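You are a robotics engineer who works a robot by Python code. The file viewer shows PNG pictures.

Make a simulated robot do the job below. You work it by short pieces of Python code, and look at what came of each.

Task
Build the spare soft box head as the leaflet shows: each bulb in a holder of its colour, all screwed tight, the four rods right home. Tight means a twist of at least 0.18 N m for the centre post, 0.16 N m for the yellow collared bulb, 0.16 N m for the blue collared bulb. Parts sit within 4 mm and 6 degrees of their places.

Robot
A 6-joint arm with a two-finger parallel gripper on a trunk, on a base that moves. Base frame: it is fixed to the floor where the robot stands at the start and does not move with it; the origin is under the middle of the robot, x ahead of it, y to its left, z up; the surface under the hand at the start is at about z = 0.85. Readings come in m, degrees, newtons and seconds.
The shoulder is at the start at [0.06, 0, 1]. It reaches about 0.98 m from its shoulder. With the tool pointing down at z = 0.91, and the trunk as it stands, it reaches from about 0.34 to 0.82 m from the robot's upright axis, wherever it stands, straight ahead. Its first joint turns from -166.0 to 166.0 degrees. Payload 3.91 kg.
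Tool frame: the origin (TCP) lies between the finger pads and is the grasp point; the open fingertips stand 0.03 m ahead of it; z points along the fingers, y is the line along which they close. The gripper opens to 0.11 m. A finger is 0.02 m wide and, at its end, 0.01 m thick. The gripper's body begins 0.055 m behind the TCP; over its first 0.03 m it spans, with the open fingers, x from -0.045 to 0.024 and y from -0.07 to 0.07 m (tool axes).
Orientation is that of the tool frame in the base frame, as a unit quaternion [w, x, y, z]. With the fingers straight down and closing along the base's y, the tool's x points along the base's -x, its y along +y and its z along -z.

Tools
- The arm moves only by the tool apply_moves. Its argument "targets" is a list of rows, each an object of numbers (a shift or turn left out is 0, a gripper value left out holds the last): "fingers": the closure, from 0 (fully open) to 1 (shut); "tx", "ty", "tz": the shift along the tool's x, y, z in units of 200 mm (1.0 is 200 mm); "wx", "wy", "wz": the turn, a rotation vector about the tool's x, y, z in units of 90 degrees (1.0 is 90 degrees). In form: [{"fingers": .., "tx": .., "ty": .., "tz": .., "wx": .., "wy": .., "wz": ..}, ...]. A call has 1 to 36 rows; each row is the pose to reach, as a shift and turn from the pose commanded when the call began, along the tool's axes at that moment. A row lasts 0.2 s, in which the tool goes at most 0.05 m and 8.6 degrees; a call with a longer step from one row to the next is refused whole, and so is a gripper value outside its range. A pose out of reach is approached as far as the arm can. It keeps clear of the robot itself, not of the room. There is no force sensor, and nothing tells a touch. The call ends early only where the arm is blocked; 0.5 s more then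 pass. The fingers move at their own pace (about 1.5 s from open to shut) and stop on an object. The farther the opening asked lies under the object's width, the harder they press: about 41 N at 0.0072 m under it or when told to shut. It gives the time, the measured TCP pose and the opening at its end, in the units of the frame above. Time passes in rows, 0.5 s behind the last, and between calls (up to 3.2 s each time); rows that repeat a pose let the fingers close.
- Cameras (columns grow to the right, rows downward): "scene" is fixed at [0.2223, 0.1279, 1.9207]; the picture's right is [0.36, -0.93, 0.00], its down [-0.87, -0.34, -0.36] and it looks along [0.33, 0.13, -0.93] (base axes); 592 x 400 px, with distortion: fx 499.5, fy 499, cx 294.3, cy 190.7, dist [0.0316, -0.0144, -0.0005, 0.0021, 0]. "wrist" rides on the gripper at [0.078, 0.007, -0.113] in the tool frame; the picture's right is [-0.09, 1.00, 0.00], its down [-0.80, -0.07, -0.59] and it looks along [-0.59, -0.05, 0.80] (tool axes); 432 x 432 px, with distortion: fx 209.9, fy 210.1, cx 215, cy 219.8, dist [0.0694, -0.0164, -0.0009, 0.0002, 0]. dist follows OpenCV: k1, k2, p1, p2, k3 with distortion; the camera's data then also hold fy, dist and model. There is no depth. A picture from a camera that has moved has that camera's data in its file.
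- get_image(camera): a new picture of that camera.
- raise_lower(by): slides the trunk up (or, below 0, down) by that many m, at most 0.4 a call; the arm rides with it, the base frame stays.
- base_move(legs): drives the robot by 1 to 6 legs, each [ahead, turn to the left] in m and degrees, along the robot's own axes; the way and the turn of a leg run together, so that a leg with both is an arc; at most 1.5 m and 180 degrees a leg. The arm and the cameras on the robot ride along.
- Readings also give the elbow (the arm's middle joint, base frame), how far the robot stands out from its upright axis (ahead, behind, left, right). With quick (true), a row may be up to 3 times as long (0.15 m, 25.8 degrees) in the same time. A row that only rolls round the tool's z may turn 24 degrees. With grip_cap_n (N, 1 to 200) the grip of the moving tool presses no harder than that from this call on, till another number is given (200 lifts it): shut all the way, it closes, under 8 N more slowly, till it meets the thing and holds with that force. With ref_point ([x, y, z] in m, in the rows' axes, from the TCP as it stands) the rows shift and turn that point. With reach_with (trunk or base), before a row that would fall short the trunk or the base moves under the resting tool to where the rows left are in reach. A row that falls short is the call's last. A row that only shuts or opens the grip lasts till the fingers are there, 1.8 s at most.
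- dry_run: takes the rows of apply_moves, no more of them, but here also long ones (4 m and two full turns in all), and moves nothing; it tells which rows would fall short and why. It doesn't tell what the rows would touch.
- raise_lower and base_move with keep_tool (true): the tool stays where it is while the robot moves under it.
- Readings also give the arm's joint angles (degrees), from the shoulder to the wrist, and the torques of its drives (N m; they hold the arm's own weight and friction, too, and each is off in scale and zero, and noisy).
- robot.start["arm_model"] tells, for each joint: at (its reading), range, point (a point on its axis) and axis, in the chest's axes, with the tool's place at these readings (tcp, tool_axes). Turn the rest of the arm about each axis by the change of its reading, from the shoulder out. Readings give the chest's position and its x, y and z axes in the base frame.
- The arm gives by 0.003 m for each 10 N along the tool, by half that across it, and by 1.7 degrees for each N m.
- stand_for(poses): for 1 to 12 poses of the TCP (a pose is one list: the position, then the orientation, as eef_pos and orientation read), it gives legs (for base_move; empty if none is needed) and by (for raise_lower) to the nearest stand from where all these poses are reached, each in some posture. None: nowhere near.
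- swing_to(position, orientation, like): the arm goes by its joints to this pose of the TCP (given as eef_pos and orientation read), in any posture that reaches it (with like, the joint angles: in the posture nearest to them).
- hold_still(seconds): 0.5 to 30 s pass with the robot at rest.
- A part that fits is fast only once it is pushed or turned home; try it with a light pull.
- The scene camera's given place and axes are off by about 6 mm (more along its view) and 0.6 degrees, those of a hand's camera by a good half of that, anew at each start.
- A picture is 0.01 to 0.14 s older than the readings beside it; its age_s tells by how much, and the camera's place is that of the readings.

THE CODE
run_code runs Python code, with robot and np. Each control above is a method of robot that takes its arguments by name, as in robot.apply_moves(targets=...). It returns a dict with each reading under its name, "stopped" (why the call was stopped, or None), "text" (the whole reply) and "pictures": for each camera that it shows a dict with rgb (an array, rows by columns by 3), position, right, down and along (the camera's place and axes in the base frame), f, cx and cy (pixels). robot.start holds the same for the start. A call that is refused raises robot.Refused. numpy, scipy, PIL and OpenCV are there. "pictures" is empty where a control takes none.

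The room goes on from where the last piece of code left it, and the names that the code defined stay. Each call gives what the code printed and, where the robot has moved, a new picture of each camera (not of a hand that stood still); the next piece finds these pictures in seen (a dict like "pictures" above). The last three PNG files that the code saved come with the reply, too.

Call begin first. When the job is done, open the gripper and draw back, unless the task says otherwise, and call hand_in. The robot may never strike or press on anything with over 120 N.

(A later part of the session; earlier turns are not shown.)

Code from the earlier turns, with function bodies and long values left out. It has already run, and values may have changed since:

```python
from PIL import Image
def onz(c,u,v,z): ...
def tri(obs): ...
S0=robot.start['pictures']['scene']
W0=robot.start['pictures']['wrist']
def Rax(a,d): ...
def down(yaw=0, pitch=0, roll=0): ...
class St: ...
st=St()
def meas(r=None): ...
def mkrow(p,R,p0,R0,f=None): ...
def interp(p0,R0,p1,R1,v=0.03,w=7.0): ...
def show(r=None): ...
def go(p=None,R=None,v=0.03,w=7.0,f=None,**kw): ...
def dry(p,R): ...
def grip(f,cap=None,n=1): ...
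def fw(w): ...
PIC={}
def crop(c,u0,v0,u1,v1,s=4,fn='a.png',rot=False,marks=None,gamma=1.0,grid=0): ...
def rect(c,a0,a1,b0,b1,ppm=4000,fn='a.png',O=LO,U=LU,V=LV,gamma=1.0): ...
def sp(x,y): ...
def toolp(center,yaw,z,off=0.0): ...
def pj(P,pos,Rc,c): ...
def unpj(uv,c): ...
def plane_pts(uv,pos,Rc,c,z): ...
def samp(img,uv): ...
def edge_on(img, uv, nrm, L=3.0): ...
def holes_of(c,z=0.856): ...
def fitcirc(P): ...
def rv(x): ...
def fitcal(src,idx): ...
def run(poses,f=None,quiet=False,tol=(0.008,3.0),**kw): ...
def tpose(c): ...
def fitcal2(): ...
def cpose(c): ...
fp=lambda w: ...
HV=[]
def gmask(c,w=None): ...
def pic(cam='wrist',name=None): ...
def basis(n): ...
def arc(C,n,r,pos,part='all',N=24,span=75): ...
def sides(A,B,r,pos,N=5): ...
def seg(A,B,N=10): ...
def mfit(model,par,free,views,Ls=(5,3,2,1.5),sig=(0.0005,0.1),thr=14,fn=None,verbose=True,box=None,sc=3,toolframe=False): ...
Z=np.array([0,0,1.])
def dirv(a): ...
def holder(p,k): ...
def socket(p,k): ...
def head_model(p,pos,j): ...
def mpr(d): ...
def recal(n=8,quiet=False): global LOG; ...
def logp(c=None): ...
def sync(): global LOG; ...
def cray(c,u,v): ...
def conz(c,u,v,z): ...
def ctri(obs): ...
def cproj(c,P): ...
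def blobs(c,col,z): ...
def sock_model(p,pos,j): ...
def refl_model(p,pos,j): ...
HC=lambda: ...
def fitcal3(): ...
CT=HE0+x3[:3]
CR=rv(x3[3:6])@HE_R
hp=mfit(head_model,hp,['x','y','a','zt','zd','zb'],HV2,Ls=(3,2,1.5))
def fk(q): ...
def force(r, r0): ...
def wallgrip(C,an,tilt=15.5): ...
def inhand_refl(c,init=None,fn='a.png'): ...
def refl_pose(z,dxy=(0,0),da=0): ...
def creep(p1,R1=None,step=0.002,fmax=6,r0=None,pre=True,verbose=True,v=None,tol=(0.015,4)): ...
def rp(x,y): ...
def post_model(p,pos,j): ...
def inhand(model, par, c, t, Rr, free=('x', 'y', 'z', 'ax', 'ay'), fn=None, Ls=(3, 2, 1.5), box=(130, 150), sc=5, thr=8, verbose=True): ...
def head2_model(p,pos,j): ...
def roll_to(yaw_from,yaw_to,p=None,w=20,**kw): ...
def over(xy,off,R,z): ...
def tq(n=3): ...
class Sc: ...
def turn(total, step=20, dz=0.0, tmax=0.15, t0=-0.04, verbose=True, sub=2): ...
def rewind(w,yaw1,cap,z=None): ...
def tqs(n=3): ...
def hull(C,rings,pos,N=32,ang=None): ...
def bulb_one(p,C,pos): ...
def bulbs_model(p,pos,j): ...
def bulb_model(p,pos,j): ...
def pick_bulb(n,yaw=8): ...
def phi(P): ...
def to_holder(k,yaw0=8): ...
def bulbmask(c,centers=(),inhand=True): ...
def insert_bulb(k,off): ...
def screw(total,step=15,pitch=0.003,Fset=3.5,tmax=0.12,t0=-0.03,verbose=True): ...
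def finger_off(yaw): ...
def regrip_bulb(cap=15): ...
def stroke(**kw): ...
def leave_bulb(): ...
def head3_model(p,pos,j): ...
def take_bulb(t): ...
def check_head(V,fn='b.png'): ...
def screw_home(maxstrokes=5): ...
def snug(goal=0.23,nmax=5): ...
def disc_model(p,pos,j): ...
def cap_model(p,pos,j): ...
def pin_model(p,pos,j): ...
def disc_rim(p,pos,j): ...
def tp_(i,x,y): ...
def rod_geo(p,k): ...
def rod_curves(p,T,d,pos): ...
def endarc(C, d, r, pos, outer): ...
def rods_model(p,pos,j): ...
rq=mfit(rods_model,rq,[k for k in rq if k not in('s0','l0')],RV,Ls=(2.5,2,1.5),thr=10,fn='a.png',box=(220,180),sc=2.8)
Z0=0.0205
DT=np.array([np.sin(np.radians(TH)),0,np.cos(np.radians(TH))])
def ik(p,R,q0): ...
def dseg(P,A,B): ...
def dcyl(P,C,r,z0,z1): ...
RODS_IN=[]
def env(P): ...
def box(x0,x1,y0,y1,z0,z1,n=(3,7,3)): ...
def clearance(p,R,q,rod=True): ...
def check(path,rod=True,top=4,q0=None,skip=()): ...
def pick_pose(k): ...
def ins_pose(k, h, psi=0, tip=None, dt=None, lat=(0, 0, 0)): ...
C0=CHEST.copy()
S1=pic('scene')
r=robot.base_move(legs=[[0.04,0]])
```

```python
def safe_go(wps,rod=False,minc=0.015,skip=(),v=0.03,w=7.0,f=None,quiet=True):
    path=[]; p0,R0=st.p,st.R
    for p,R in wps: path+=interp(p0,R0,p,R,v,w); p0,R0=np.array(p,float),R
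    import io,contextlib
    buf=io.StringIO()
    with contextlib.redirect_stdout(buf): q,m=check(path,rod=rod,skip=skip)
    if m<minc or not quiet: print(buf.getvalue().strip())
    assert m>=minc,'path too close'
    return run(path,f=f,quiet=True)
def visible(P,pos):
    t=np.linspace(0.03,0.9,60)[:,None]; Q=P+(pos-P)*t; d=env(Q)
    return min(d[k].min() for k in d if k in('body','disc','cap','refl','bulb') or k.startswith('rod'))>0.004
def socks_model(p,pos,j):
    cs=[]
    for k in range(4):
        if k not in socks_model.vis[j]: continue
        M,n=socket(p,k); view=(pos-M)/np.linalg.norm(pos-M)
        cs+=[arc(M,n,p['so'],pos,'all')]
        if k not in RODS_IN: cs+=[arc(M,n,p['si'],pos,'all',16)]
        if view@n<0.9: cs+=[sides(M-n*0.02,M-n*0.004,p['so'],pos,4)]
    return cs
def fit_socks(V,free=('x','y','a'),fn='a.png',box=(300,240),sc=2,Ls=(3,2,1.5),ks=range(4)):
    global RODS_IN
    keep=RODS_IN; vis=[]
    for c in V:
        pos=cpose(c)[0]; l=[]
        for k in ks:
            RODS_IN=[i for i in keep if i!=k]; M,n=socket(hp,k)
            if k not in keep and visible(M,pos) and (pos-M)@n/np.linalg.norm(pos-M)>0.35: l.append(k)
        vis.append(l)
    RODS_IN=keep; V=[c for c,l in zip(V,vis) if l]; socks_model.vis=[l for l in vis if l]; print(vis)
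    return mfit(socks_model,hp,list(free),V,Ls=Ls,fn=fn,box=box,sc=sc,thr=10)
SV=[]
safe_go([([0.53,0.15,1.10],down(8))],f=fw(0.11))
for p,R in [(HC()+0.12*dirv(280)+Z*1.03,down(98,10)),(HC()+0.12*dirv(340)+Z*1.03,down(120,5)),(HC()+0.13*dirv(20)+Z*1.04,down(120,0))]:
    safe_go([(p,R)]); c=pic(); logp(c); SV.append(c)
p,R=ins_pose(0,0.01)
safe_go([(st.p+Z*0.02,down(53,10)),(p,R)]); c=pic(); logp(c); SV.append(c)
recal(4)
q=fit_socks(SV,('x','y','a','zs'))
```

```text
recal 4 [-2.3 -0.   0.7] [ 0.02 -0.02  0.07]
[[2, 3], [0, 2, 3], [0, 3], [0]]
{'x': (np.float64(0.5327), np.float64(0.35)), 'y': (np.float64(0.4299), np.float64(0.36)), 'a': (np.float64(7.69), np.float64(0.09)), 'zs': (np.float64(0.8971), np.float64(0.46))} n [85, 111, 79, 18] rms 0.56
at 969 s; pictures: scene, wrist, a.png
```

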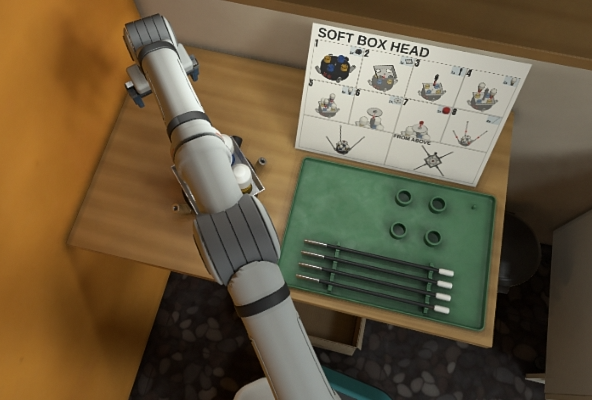

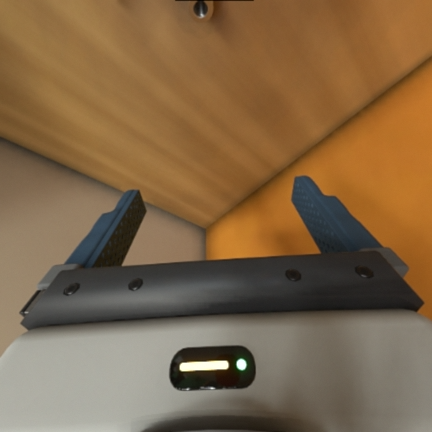

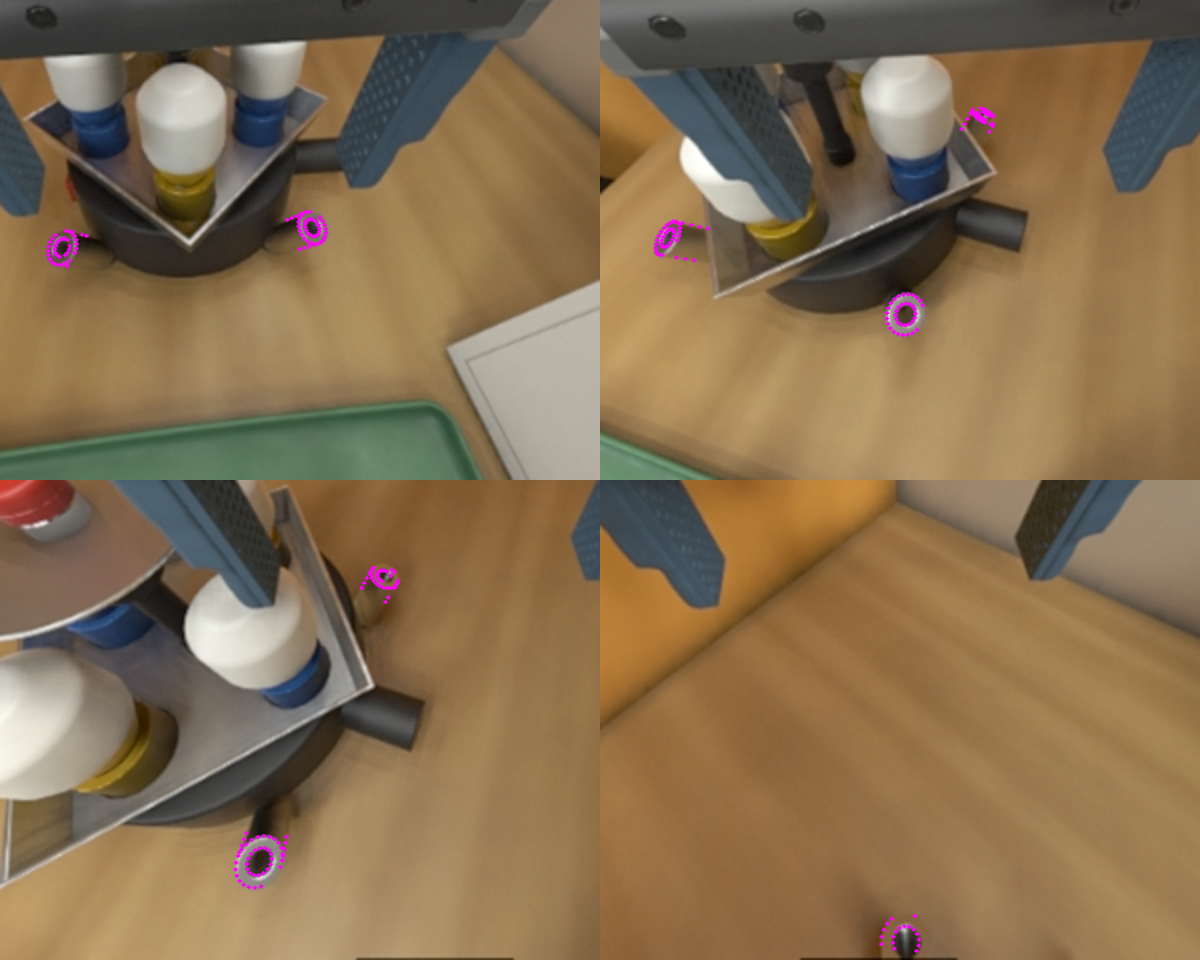

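```python
hp.update(x=0.5326,y=0.4298,a=7.75,zs=0.8976)
SG=0.135; TIP=np.array([0,0,Z0])+SG*DT
for psi in (20,-20): check([ins_pose(0,h,psi) for h in (-0.05,0,0.03)],q0=st.last['joint angles'],skip=('rod-table','rod-body'))
def rod_local(p,pos,j):
    # part frame: tip at the origin, rod along -x
    d=np.array([1.,0,0]); T=np.zeros(3)
    return [sides(T-d*0.054,T-d*0.125,0.0039,pos,16),endarc(T,d,0.003,pos,1),endarc(T-d*0.05,d,0.0036,pos,0)]
def rod_frame(dt): 
    y=np.array([0,1.,0]); z=np.cross(dt,y); z/=np.linalg.norm(z); return np.c_[dt,np.cross(z,dt),z]
def rod_fit(c,tip,dt,free=('u','v','w'),fn=None,Ls=(3,2,1.5),verbose=True,piv=None):
    F=rod_frame(dt); piv=SG if piv is None else piv
    def geo(p):
        Fm=F@rv(np.radians([0,p['ay'],p['az']])); return tip+F@np.array([p['u']-piv,p['v'],p['w']])+Fm[:,0]*piv,Fm
    def m(p,pos,j):
        t,Fm=geo(p); return [(a@Fm.T+t,b@Fm.T) for a,b in rod_local(None,F.T@(pos-tip),j)]
    p=mfit(m,dict(u=0,v=0,w=0,ay=0,az=0),list(free),c if isinstance(c,list) else [c],Ls=Ls,sig=(1e-5,1e-3),toolframe=True,fn=fn,box=(120,230),sc=4.5,thr=10,verbose=verbose)
    t,Fm=geo(p); return t,Fm[:,0]
def pre_rod(k):
    p,R=pick_pose(k)
    safe_go([(p+Z*0.10,down(-40,-10)),(p+Z*0.06,R)],f=fw(0.015)); logp()
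    go(p+Z*0.04,quiet=True); c=pic(); logp(c)
    go(p+Z*0.022,quiet=True); c=pic(); logp(c); recal(3)
    go(p+Z*0.022,R,quiet=True); c=pic(); logp(c)
    T,d=rod_geo(rq,k); tp,tR=tpose(c); t0=tR.T@(T-tp)
    t,dt=rod_fit(c,t0,tR.T@d,free=('u','v','az'),fn='a.png')
    g=t-dt*SG; print('grip point in tool',g,'wanted',np.array([0,0,Z0])-R.T@Z*0.022)
    return p,R,g
safe_go([(HC()+0.14*dirv(340)+Z*1.09,down(20,10)),([0.52,0.15,1.05],down(-10,0))])
p,R,g=pre_rod(3)
```

```text
ikerr 0.000 limit margin [122.  51.  25. 145.  39. 136.] min|q6| 58 qend [-42.  67.   0.  27.  17.  76. -29.] [('rod-refl', 0.031), ('cam-cap', 0.032), ('cam-disc', 0.032), ('hand-bulb', 0.049)]
ikerr 0.000 limit margin [114.  56.  35. 147.  47. 149.] min|q6| 51 qend [-50.  62.   0.  37. -15.  68.  18.] [('rod-refl', 0.031), ('cam-disc', 0.035), ('cam-cap', 0.042), ('hand-bulb', 0.049)]
recal 3 [-0.  -0.4 -1.9] [-0.01  0.11 -0.14]
{'u': (np.float64(-0.001), np.float64(0.32)), 'v': (np.float64(0.0), np.float64(0.31)), 'az': (np.float64(-0.16), np.float64(0.34))} n [30] rms 0.45
grip point in tool [-0.0156  0.0011  0.0353] wanted [-0.0156  0.      0.0361]
at 977 s; pictures: scene, wrist, a.png
```

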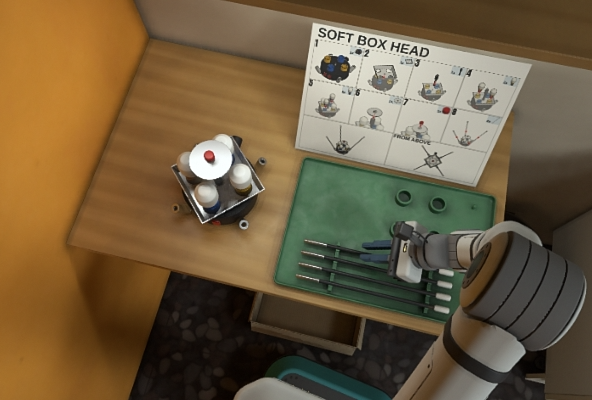

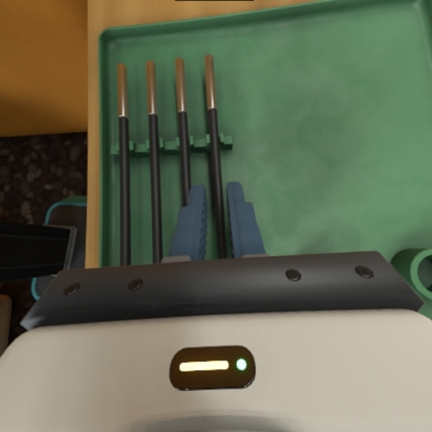

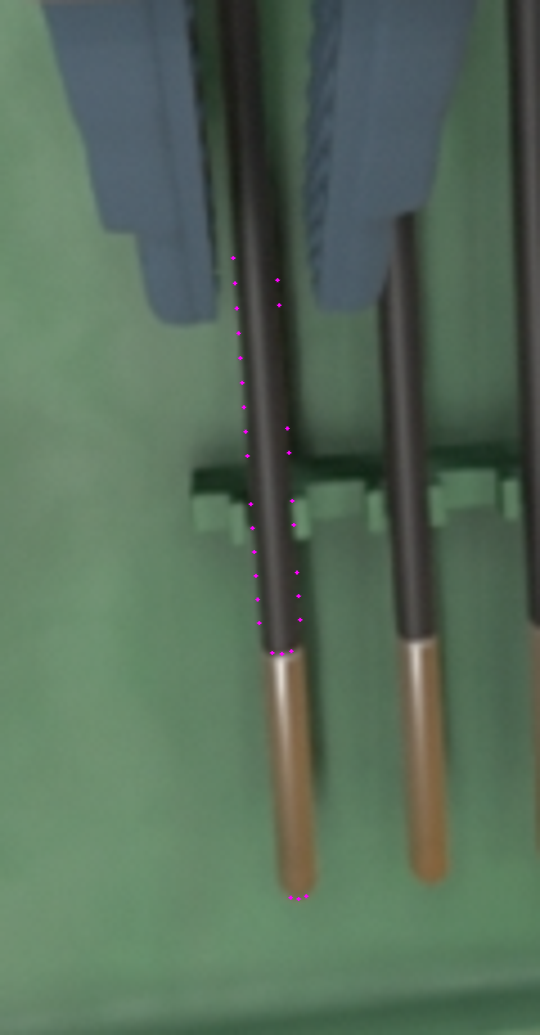

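```python
def take_rod(p,R,g):
    p=p+R[:,1]*g[1]*0.8
    ok=creep(p+Z*0.0005,R,step=0.0055,fmax=3,verbose=False); assert ok
    c=pic(); T0=R.T@(R@TIP-Z*0.0005); t0,d0=rod_fit(c,T0,DT,free=('u','v','az'))
    r0=st.last; grip(1.0,cap=200,n=2); print('F',force(st.last,r0))
    go(st.p+Z*0.012,v=0.003,quiet=True); print('F',force(st.last,r0)); go(st.p+Z*0.04,v=0.01,quiet=True)
    assert 0.005<st.last['grip_width']<0.0095
    c=pic(); t1,d1=rod_fit(c,t0,d0,free=('v','az','ay'),fn='a.png'); print('tip before',t0,'after',t1,'dir',d1)
    return t1,d1,t0,d0
t1,d1,t0,d0=take_rod(p,R,g)
```

```text
{'u': (np.float64(-0.0011), np.float64(0.31)), 'v': (np.float64(-0.0008), np.float64(0.27)), 'az': (np.float64(-0.28), np.float64(0.29))} n [28] rms 0.44
t 981.1 p [0.513  0.0675 0.8851] err mm [-0.   0.1  0.1] rot [-0.06  0.08  0.35] w 0.0064 q [9.8, 44.6, 0.0, 120.0, 58.7, 51.6, 18.8] tq [0.36, -21.42, -0.81, -2.58, 0.19, 0.58, -0.07] 
F [ 0.5671  0.1649 -0.6952]
F [ 0.8239  0.7788 -1.7368]
{'v': (np.float64(0.0011), np.float64(0.29)), 'az': (np.float64(0.21), np.float64(0.3)), 'ay': (np.float64(0.17), np.float64(0.14))} n [33] rms 0.32
tip before [ 0.0943 -0.0014  0.1155] after [0.0946 0.0002 0.1153] dir [ 0.7092 -0.0011  0.705 ]
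at 984 s; pictures: scene, wrist, a.png
```

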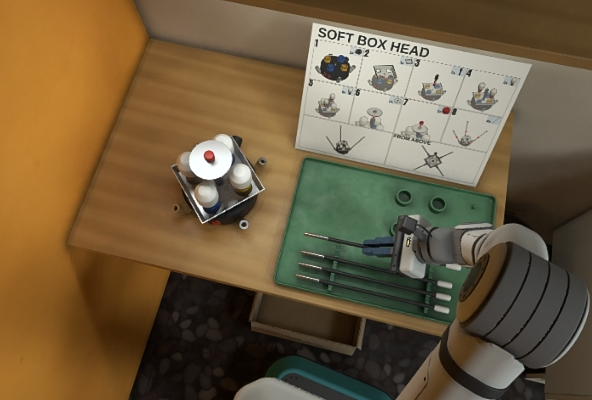

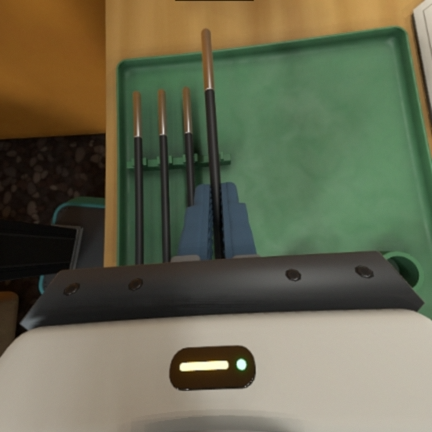

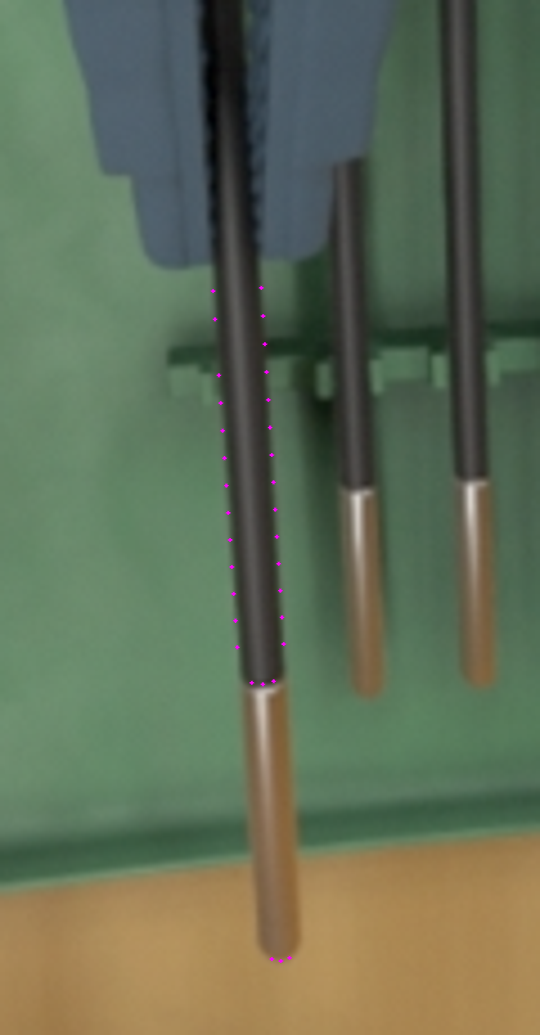

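```python
TIPk,DTk=t1,d1
pA,RA=ins_pose(0,0.03,-20,TIPk,DTk)
safe_go([(st.p+Z*0.06,st.R),([0.52,0.14,1.08],down(-30,5)),([0.60,0.27,1.09],RA),(pA+Z*0.035+dirv(-50)*0.12+dirv(50)*0.02,RA),(pA+Z*0.015+dirv(50)*0.01,RA),(pA,RA)],rod=True,quiet=False)
c=pic(); logp(c)
def view_tip(k,c,fn='a.png'):
    M,n=socket(hp,k); pos,Rc=cpose(c); tp,tR=tpose(c)
    mk=np.vstack([cproj(c,arc(M,n,hp['so'],pos,N=20)[0]),cproj(c,arc(M,n,hp['si'],pos,N=12)[0]),pj(arc(TIPk,DTk,0.0035,CT,N=10)[0],CT,CR,c)])
    u,v=pj(TIPk,CT,CR,c)[0]; u=int(u)
    Image.fromarray(np.hstack([crop(c,u-32,0,u+32,75,11,None,True),crop(c,u-32,0,u+32,75,11,None,True,mk)])).save(fn)
    e=tp+tR@TIPk-M; print('tip-mouth: along %.1f lateral'%(e@n*1000),np.round((e-n*(e@n))*1000,1))
for h in (0.02,0.012):
    go(*ins_pose(0,h,-20,TIPk,DTk),v=0.005,quiet=True); c=pic(); logp(c)
recal(3)
go(*ins_pose(0,0.006,-20,TIPk,DTk),v=0.004); c=pic(); logp(c); view_tip(0,c)
t2,d2=rod_fit(c,TIPk,DTk,free=('v','az','ay')); print(t2)
```

```text
ikerr 0.000 limit margin [114.  53.  25. 111.  42. 118.] min|q6| 36 qend [-50.  61.   0.  38. -15.  67.  18.] [('rod-body', 0.038), ('rod-refl', 0.042), ('rod-bulb', 0.059), ('rod-table', 0.065)]
recal 3 [-1.9  0.6  1.5] [-0.05 -0.22  0.1 ]
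t 994.4 p [0.6316 0.5684 1.0384] err mm [-0.9 -0.8 -0.3] rot [-0.   -0.31  0.05] w 0.0064 q [-50.4, 58.7, 0.0, 46.9, -15.6, 60.9, 19.6] tq [0.59, -31.21, -0.48, -7.66, -0.29, -0.44, -0.06] 
tip-mouth: along 5.6 lateral [ 0.4 -0.8  0.2]
{'v': (np.float64(-0.0), np.float64(0.31)), 'az': (np.float64(-0.06), np.float64(0.32)), 'ay': (np.float64(0.13), np.float64(0.13))} n [34] rms 0.38
[0.0948 0.     0.1151]
at 994 s; pictures: scene, wrist, a.png
```

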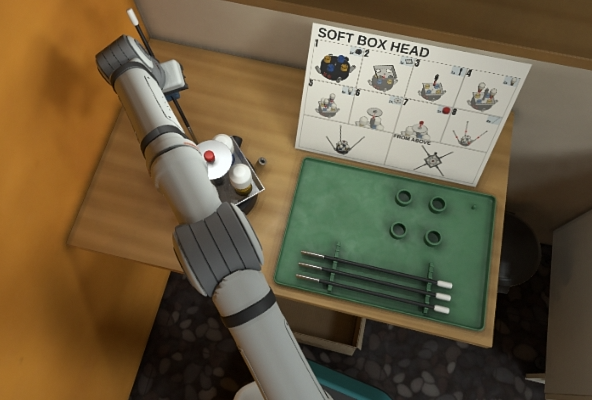

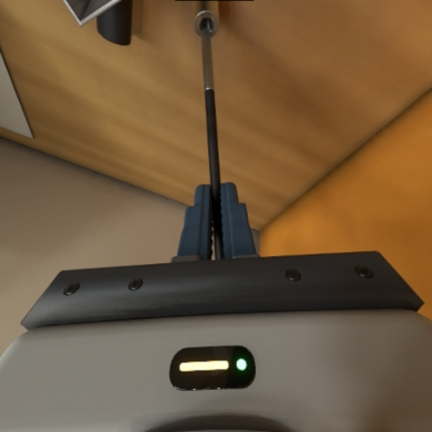

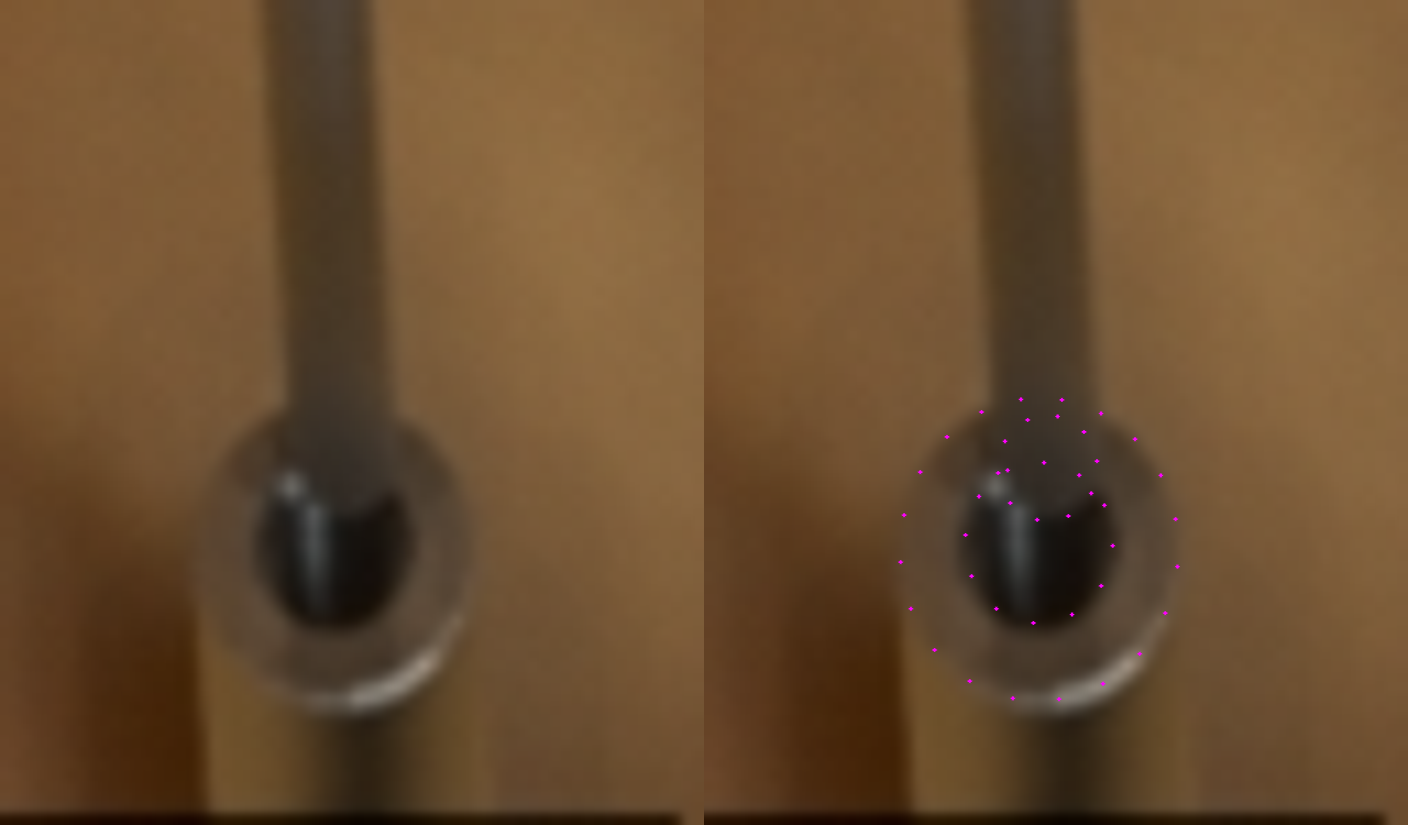

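```python
def push_rod(k,psi,lat,h0,h1,step=0.003,fmax=8,r0=None):
    M,n=socket(hp,k); out=[]; ok=True
    for h in np.arange(h0-step,h1-1e-6,-step):
        r=go(*ins_pose(k,h,psi,TIPk,DTk,lat),v=step/2+1e-6,quiet=True,tol=(0.015,4))
        if r0 is None: r0=r
        F=force(r,r0); p,R=meas(); hm=(p+R@TIPk-M)@n
        print('h %.1f meas %.1f Fax %.1f Flat'%(h*1000,hm*1000,F@n),np.round(F-n*(F@n),1),'w',r['grip_width'])
        if F@n>fmax: ok=False; break
    push_rod.r0=r0; push_rod.h=h; return ok
lat=np.array([-0.0005,0.0003,-0.0002])
ok=push_rod(0,-20,lat,0.006,-0.054,fmax=7); c=pic(); view_tip(0,c)
crop(c,160,0,260,130,8,'b.png',rot=True)
```

```text
h 3.0 meas 2.4 Fax 0.0 Flat [-0. -0. -0.] w 0.0064
h 0.0 meas -1.0 Fax -0.0 Flat [-0.1  0.4 -0.2] w 0.0064
h -3.0 meas -3.3 Fax -0.1 Flat [-0.2  0.1  0. ] w 0.0064
h -6.0 meas -5.0 Fax 0.1 Flat [-0.2 -1.1  0.6] w 0.0064
h -9.0 meas -9.6 Fax 0.7 Flat [-1.  -1.6  1.1] w 0.0064
h -12.0 meas -12.7 Fax 0.1 Flat [ 0.  -1.2  0.6] w 0.0064
h -15.0 meas -16.4 Fax 0.4 Flat [-0.1 -0.8  0.4] w 0.0064
h -18.0 meas -18.3 Fax -0.5 Flat [-0.5 -1.   0.6] w 0.0064
h -21.0 meas -21.7 Fax 0.1 Flat [-0.4 -0.4  0.3] w 0.0064
h -24.0 meas -25.0 Fax 0.5 Flat [-0.3 -2.2  1.1] w 0.0064
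h -27.0 meas -26.4 Fax -0.1 Flat [-1.3 -1.4  1.1] w 0.0064
h -30.0 meas -29.1 Fax -0.4 Flat [-1.7 -1.5  1.3] w 0.0064
h -33.0 meas -30.3 Fax 0.1 Flat [-1.7 -1.7  1.4] w 0.0064
h -36.0 meas -33.5 Fax 0.6 Flat [-2.1 -1.8  1.6] w 0.0064
h -39.0 meas -37.5 Fax 1.2 Flat [-1.4 -1.7  1.3] w 0.0064
h -42.0 meas -38.0 Fax 6.4 Flat [-1.1 -2.4  1.5] w 0.0064
h -45.0 meas -38.0 Fax 11.6 Flat [-2.1 -3.   2. ] w 0.0064
tip-mouth: along -37.6 lateral [-0.8 -0.3  0.4]
at 1007 s; pictures: scene, wrist, a.png, b.png
```

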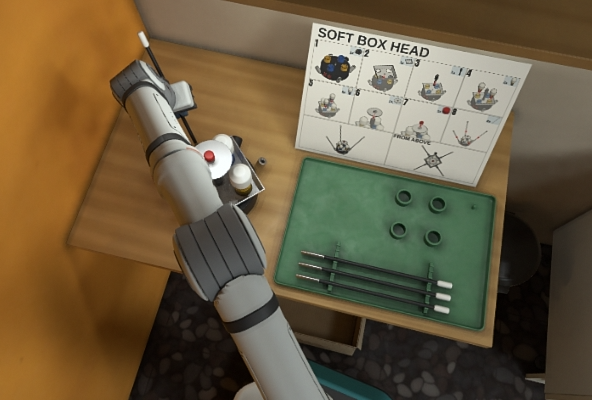

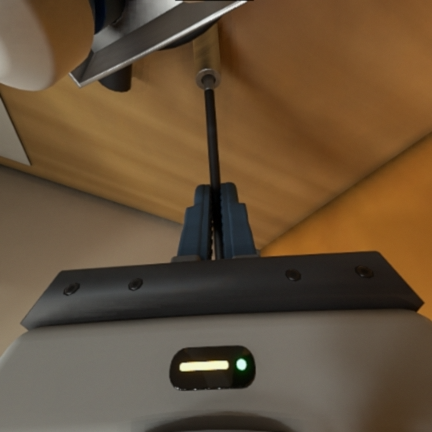

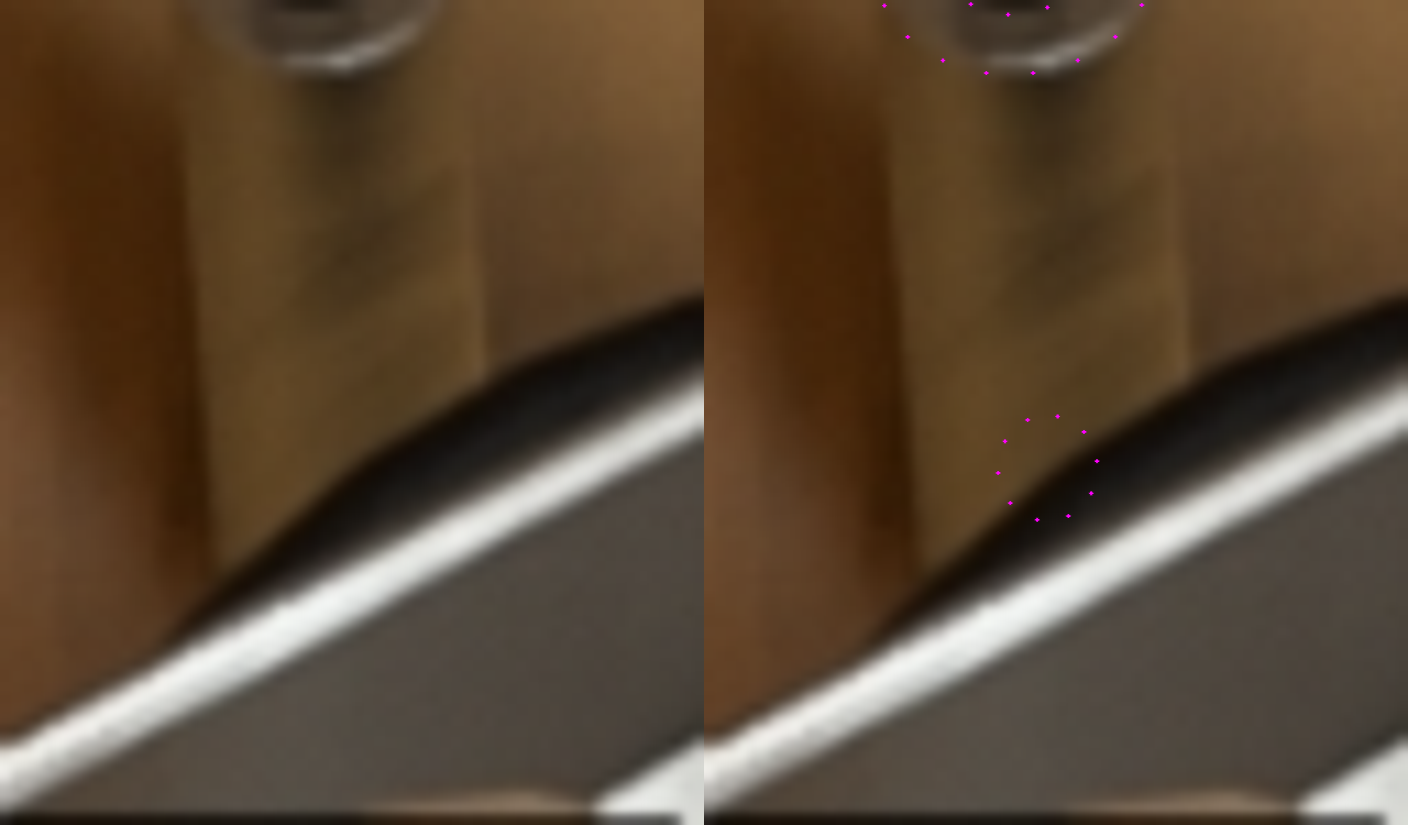

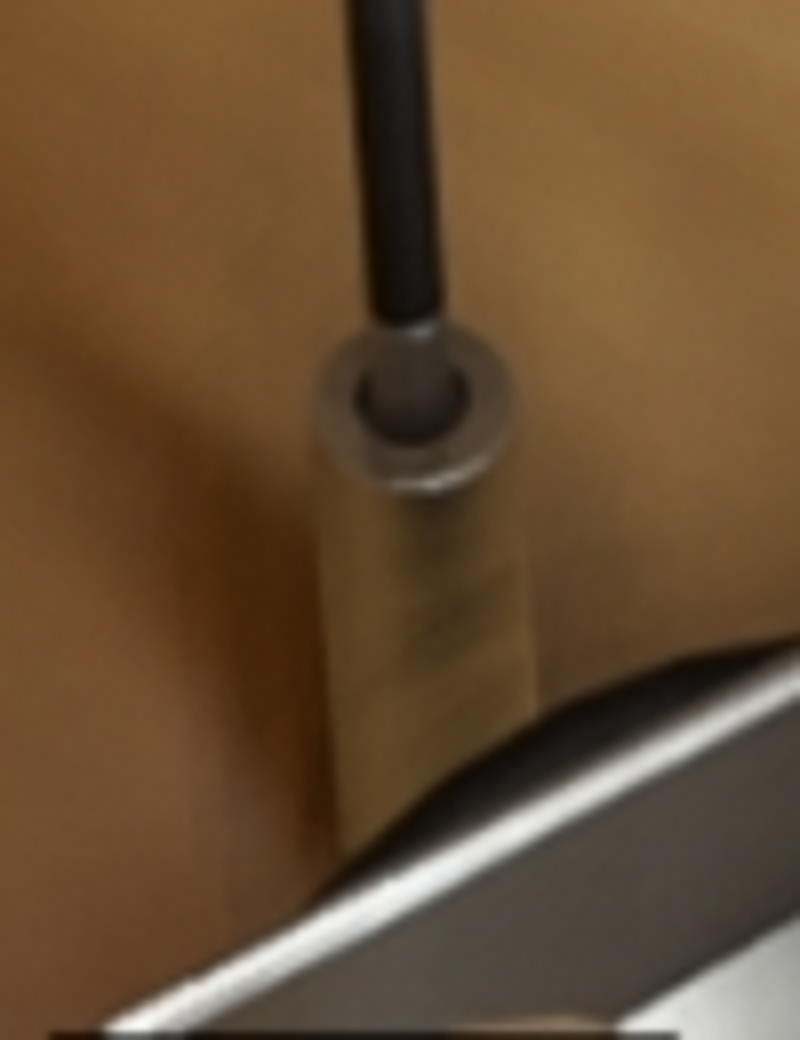

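```python
r0=push_rod.r0
def probe(k,psi,lat,hs,r0,stop=None):
    M,n=socket(hp,k)
    for h in hs:
        go(*ins_pose(k,h,psi,TIPk,DTk,lat),v=0.002,quiet=True,tol=(0.025,5)); r=tq(2); F=force(r,r0); p,R=meas()
        print('h %.1f meas %.1f Fax %.1f Flat'%(h*1000,(p+R@TIPk-M)@n*1000,F@n),np.round(F-n*(F@n),1),'w',r['grip_width'])
        if stop is not None and stop(F@n): break
lat=lat+np.array([-0.0005,-0.0005,0.0004])
probe(0,-20,lat,[-0.039,-0.037,-0.0355,-0.034,-0.0325],r0,lambda f:f<-4)
c=pic(); crop(c,160,30,260,130,8,'b.png',rot=True)
```

```text
h -39.0 meas -37.9 Fax 1.6 Flat [-0.6 -0.5  0.4] w 0.0064
h -37.0 meas -34.7 Fax 0.0 Flat [-0.1 -0.7  0.3] w 0.0064
h -35.5 meas -35.9 Fax 0.3 Flat [-0.8 -0.6  0.5] w 0.0064
h -34.0 meas -32.0 Fax 0.7 Flat [-0.8 -1.   0.7] w 0.0064
h -32.5 meas -31.8 Fax 0.2 Flat [-0.3 -1.3  0.7] w 0.0064
at 1013 s; pictures: scene, wrist, b.png
```

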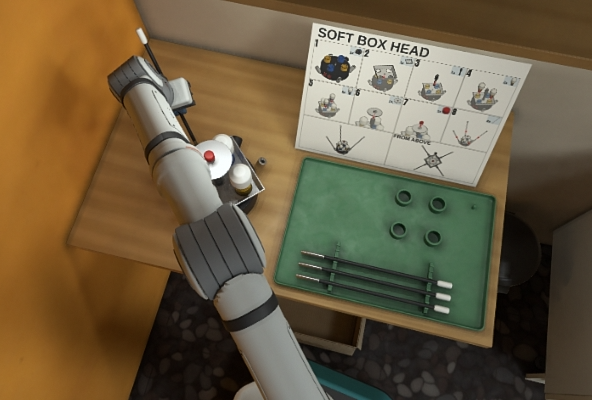

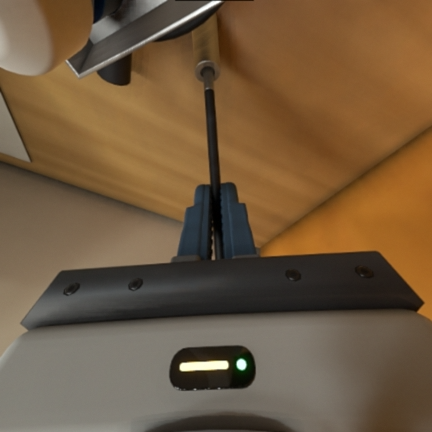

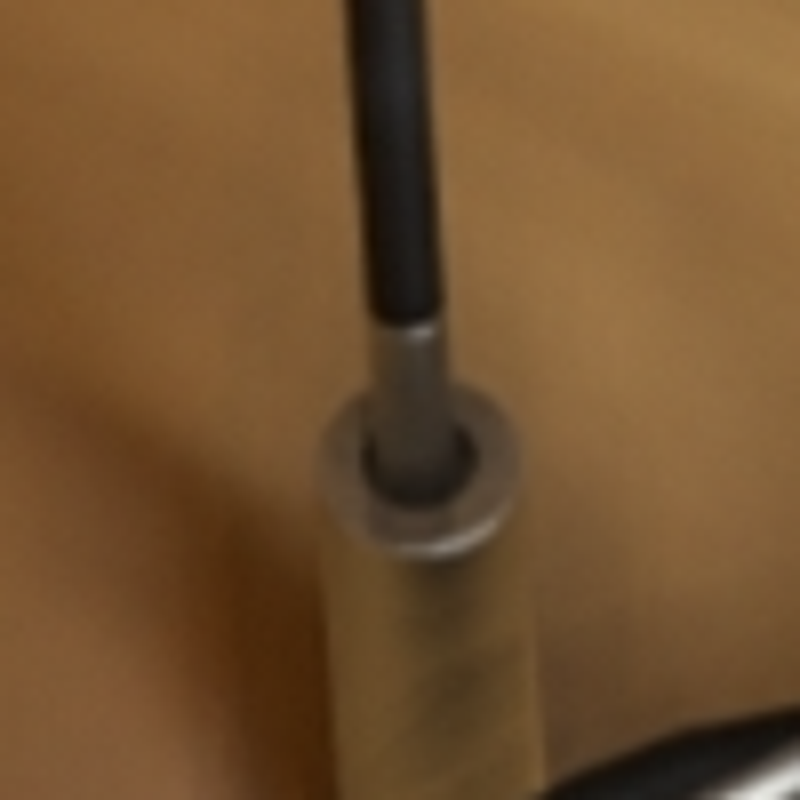

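```python
def mouth_px(c,k):
    # mouth's place along the rod, from the picture: fit in the tool frame
    def m(p,pos,j):
        F=rod_frame(DTk); C=TIPk-DTk*p['d']+F[:,1]*p['v']+F[:,2]*p['w']
        return [arc(C,-DTk,hp['so'],pos,'near',24,110),arc(C,-DTk,hp['si'],pos,'near',16,100)]
    M,n=socket(hp,k); tp,tR=tpose(c); d0=-(tp+tR@TIPk-M)@n
    p=mfit(m,dict(d=d0,v=0,w=0),['d','v'],[c],Ls=(3,2,1.5),sig=(1e-5,1e-3),toolframe=True,thr=8,verbose=False); return p['d']
ims=[]
for h in [-0.040,-0.044,-0.047,-0.050,-0.053]:
    probe(0,-20,lat,[h],r0); c=pic(); d=mouth_px(c,0); print('   depth by picture %.1f'%(d*1000)); ims.append(crop(c,185,55,235,115,7,None,True))
    if force(st.last,r0)@socket(hp,0)[1]>24: break
Image.fromarray(np.hstack(ims)).save('a.png')
```

```text
h -40.0 meas -37.2 Fax 4.0 Flat [ 0.3 -0.6  0.2] w 0.0064
   depth by picture 38.9
h -44.0 meas -38.6 Fax 9.3 Flat [-0.8 -1.4  0.9] w 0.0064
   depth by picture 39.0
h -47.0 meas -38.1 Fax 14.0 Flat [-0.5 -1.1  0.7] w 0.0064
   depth by picture 39.3
h -50.0 meas -38.1 Fax 20.2 Flat [-0.6 -2.   1.1] w 0.0064
   depth by picture 39.6
h -53.0 meas -37.5 Fax 24.4 Flat [-0.5 -2.   1.1] w 0.0064
   depth by picture 39.7
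at 1020 s; pictures: scene, wrist, a.png
```

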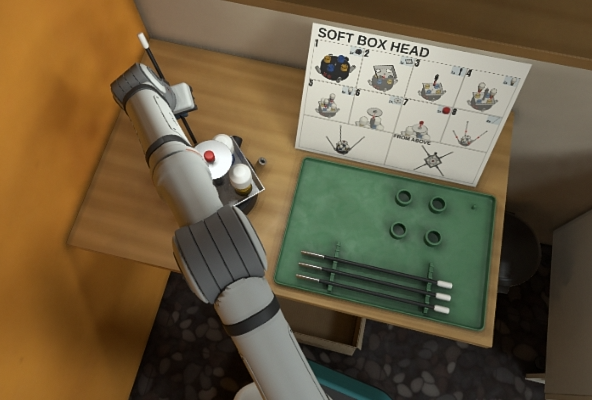

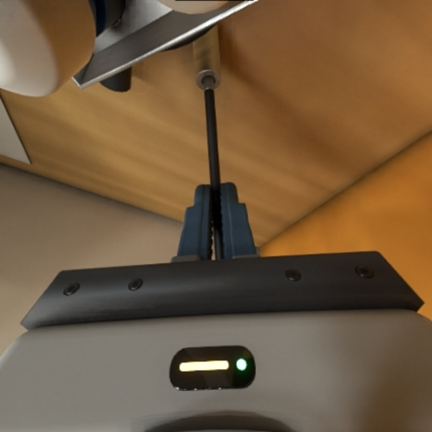

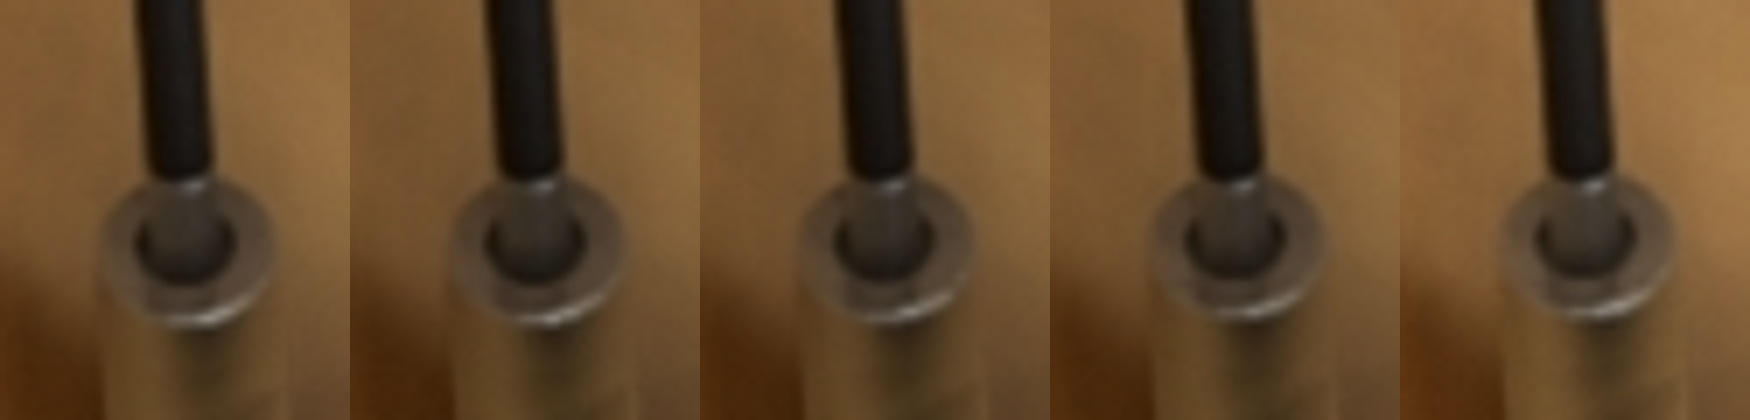

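```python
probe(0,-20,lat,[-0.044,-0.039,-0.037,-0.0355,-0.034],r0,lambda f:f<-4)
c=pic(); print(mouth_px(c,0)); crop(c,160,30,260,130,8,'b.png',rot=True)
```

```text
h -44.0 meas -36.1 Fax 9.8 Flat [-0.4 -0.9  0.6] w 0.0064
h -39.0 meas -38.2 Fax 1.3 Flat [-0.7 -0.6  0.5] w 0.0064
h -37.0 meas -36.1 Fax 0.2 Flat [-0.6 -1.3  0.8] w 0.0064
h -35.5 meas -35.1 Fax 0.3 Flat [-0.4 -1.6  0.9] w 0.0064
h -34.0 meas -32.0 Fax 0.5 Flat [-0.8 -1.   0.7] w 0.0064
0.033418017574242384
at 1027 s; pictures: scene, wrist, b.png
```

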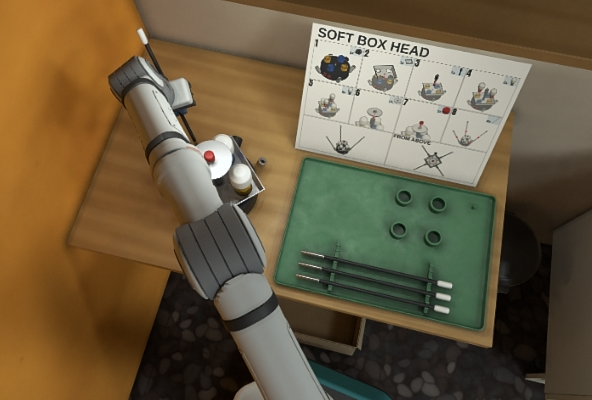

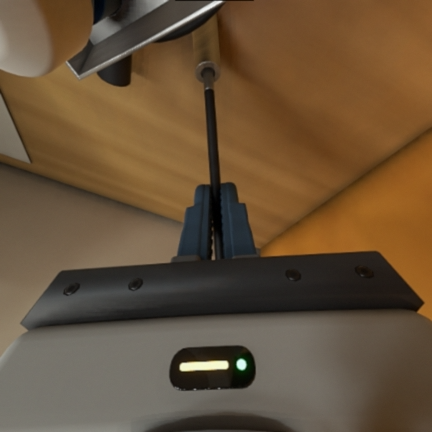

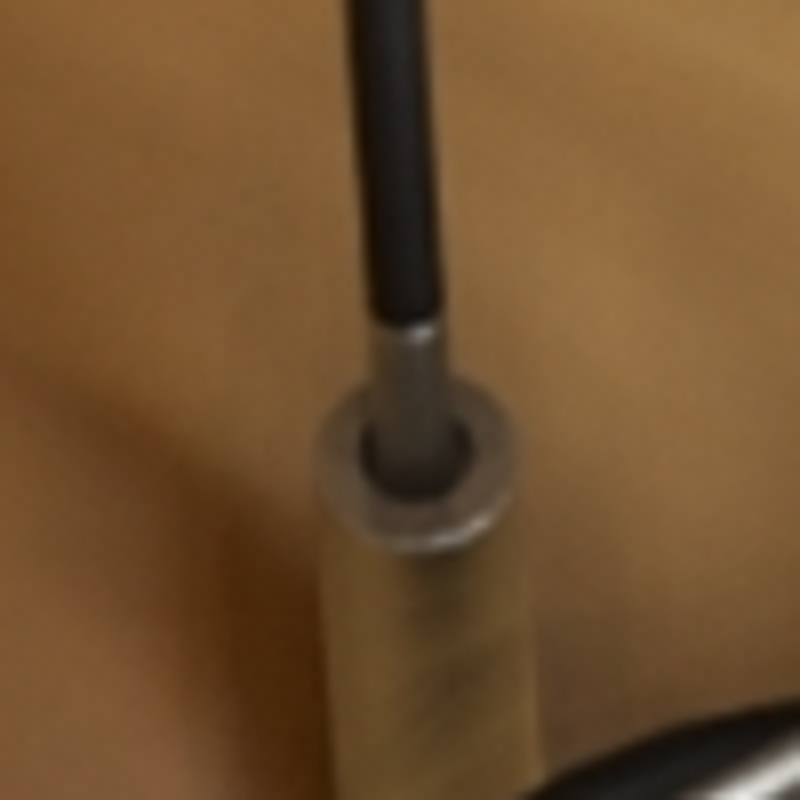

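```python
M,n=socket(hp,0); e1,e2,_=basis(n)
probe(0,-20,lat,[-0.043],r0)
for dl_,psi in [(e1*0.0012,-20),(e2*0.0012,-20),(-e1*0.0012,-20),(-e2*0.0012,-20),(0*e1,-5),(0*e1,-35),(0*e1,-20)]:
    go(*ins_pose(0,-0.043,psi,TIPk,DTk,lat+dl_),v=0.01,w=4,quiet=True,tol=(0.02,4)); r=tq(2); F=force(r,r0); c=pic()
    print(np.round(dl_*1000,1),psi,'Fax %.1f'%(F@n),np.round(F-n*(F@n),1),'depth %.1f'%(mouth_px(c,0)*1000))
probe(0,-20,lat,[-0.039,-0.0365,-0.034],r0,lambda f:f<-4); c=pic(); print(mouth_px(c,0))
```

```text
h -43.0 meas -38.4 Fax 7.3 Flat [-1.5 -1.8  1.3] w 0.0064
[ 1.  -0.7  0. ] -20 Fax 8.3 [-2.5 -1.3  1.4] depth 38.6
[ 0.6  0.8 -0.6] -20 Fax 6.8 [-1.5 -1.8  1.3] depth 38.5
[-1.   0.7 -0. ] -20 Fax 7.9 [ 0.2 -2.2  0.9] depth 38.8
[-0.6 -0.8  0.6] -20 Fax 8.3 [ 0.1 -0.3  0.1] depth 39.0
[ 0. -0.  0.] -5 Fax 6.1 [ 0.9 -1.8  0.5] depth 38.9
[ 0. -0.  0.] -35 Fax 7.3 [ 0.2 -0.1 -0. ] depth 38.9
[ 0. -0.  0.] -20 Fax 6.6 [-1.2 -1.4  1.1] depth 38.7
h -39.0 meas -38.4 Fax 0.8 Flat [ 0.7 -1.2  0.3] w 0.0064
h -36.5 meas -36.2 Fax 0.5 Flat [ 0.1 -0.1  0. ] w 0.0064
h -34.0 meas -31.8 Fax 0.4 Flat [-0.1 -0.4  0.2] w 0.0064
0.033355792480094223
at 1043 s; pictures: scene, wrist
```

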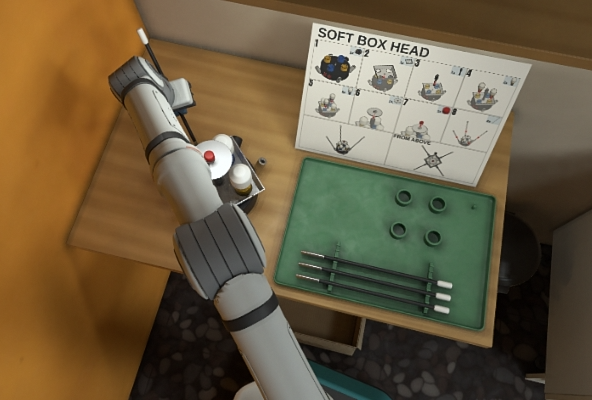

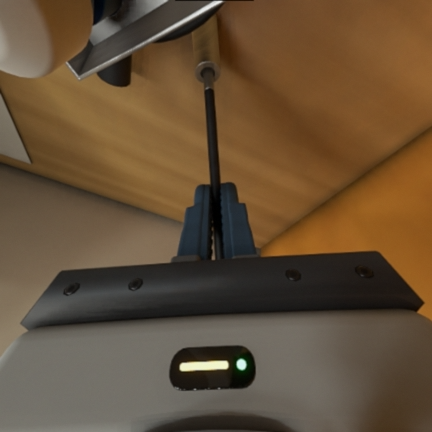

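```python
ims=[]
for c,h_,k in [(HV[1],dict(hp,x=0.6233,y=0.6212,a=8.85),3),(HV[2],dict(hp,x=0.6233,y=0.6212,a=8.85),1),(HV[0],dict(hp,x=0.6233,y=0.6212,a=8.85),3),(SV[0],hp,3)]:
    M,n=socket(h_,k); pos=cpose(c)[0]
    mk=np.vstack([cproj(c,arc(M-n*d,n,hp['so'],pos,'near',14,90)[0]) for d in (0,0.03,0.04,0.05)])
    u,v=cproj(c,M-n*0.022)[0].astype(int)
    ims.append(np.vstack([crop(c,u-32,v-28,u+32,v+28,7,None,True,gamma=0.6),crop(c,u-32,v-28,u+32,v+28,7,None,True,mk,gamma=0.6)]))
Image.fromarray(np.hstack(ims)).save('a.png')
Image.fromarray(np.hstack([rect(PIC['lL2'],0.06,0.16,0.0,0.085,9000,None),rect(PIC['lR2'],0.255,0.355,0.0,0.085,9000,None)])).save('b.png')
```

```text
at 1043 s; pictures: a.png, b.png
```

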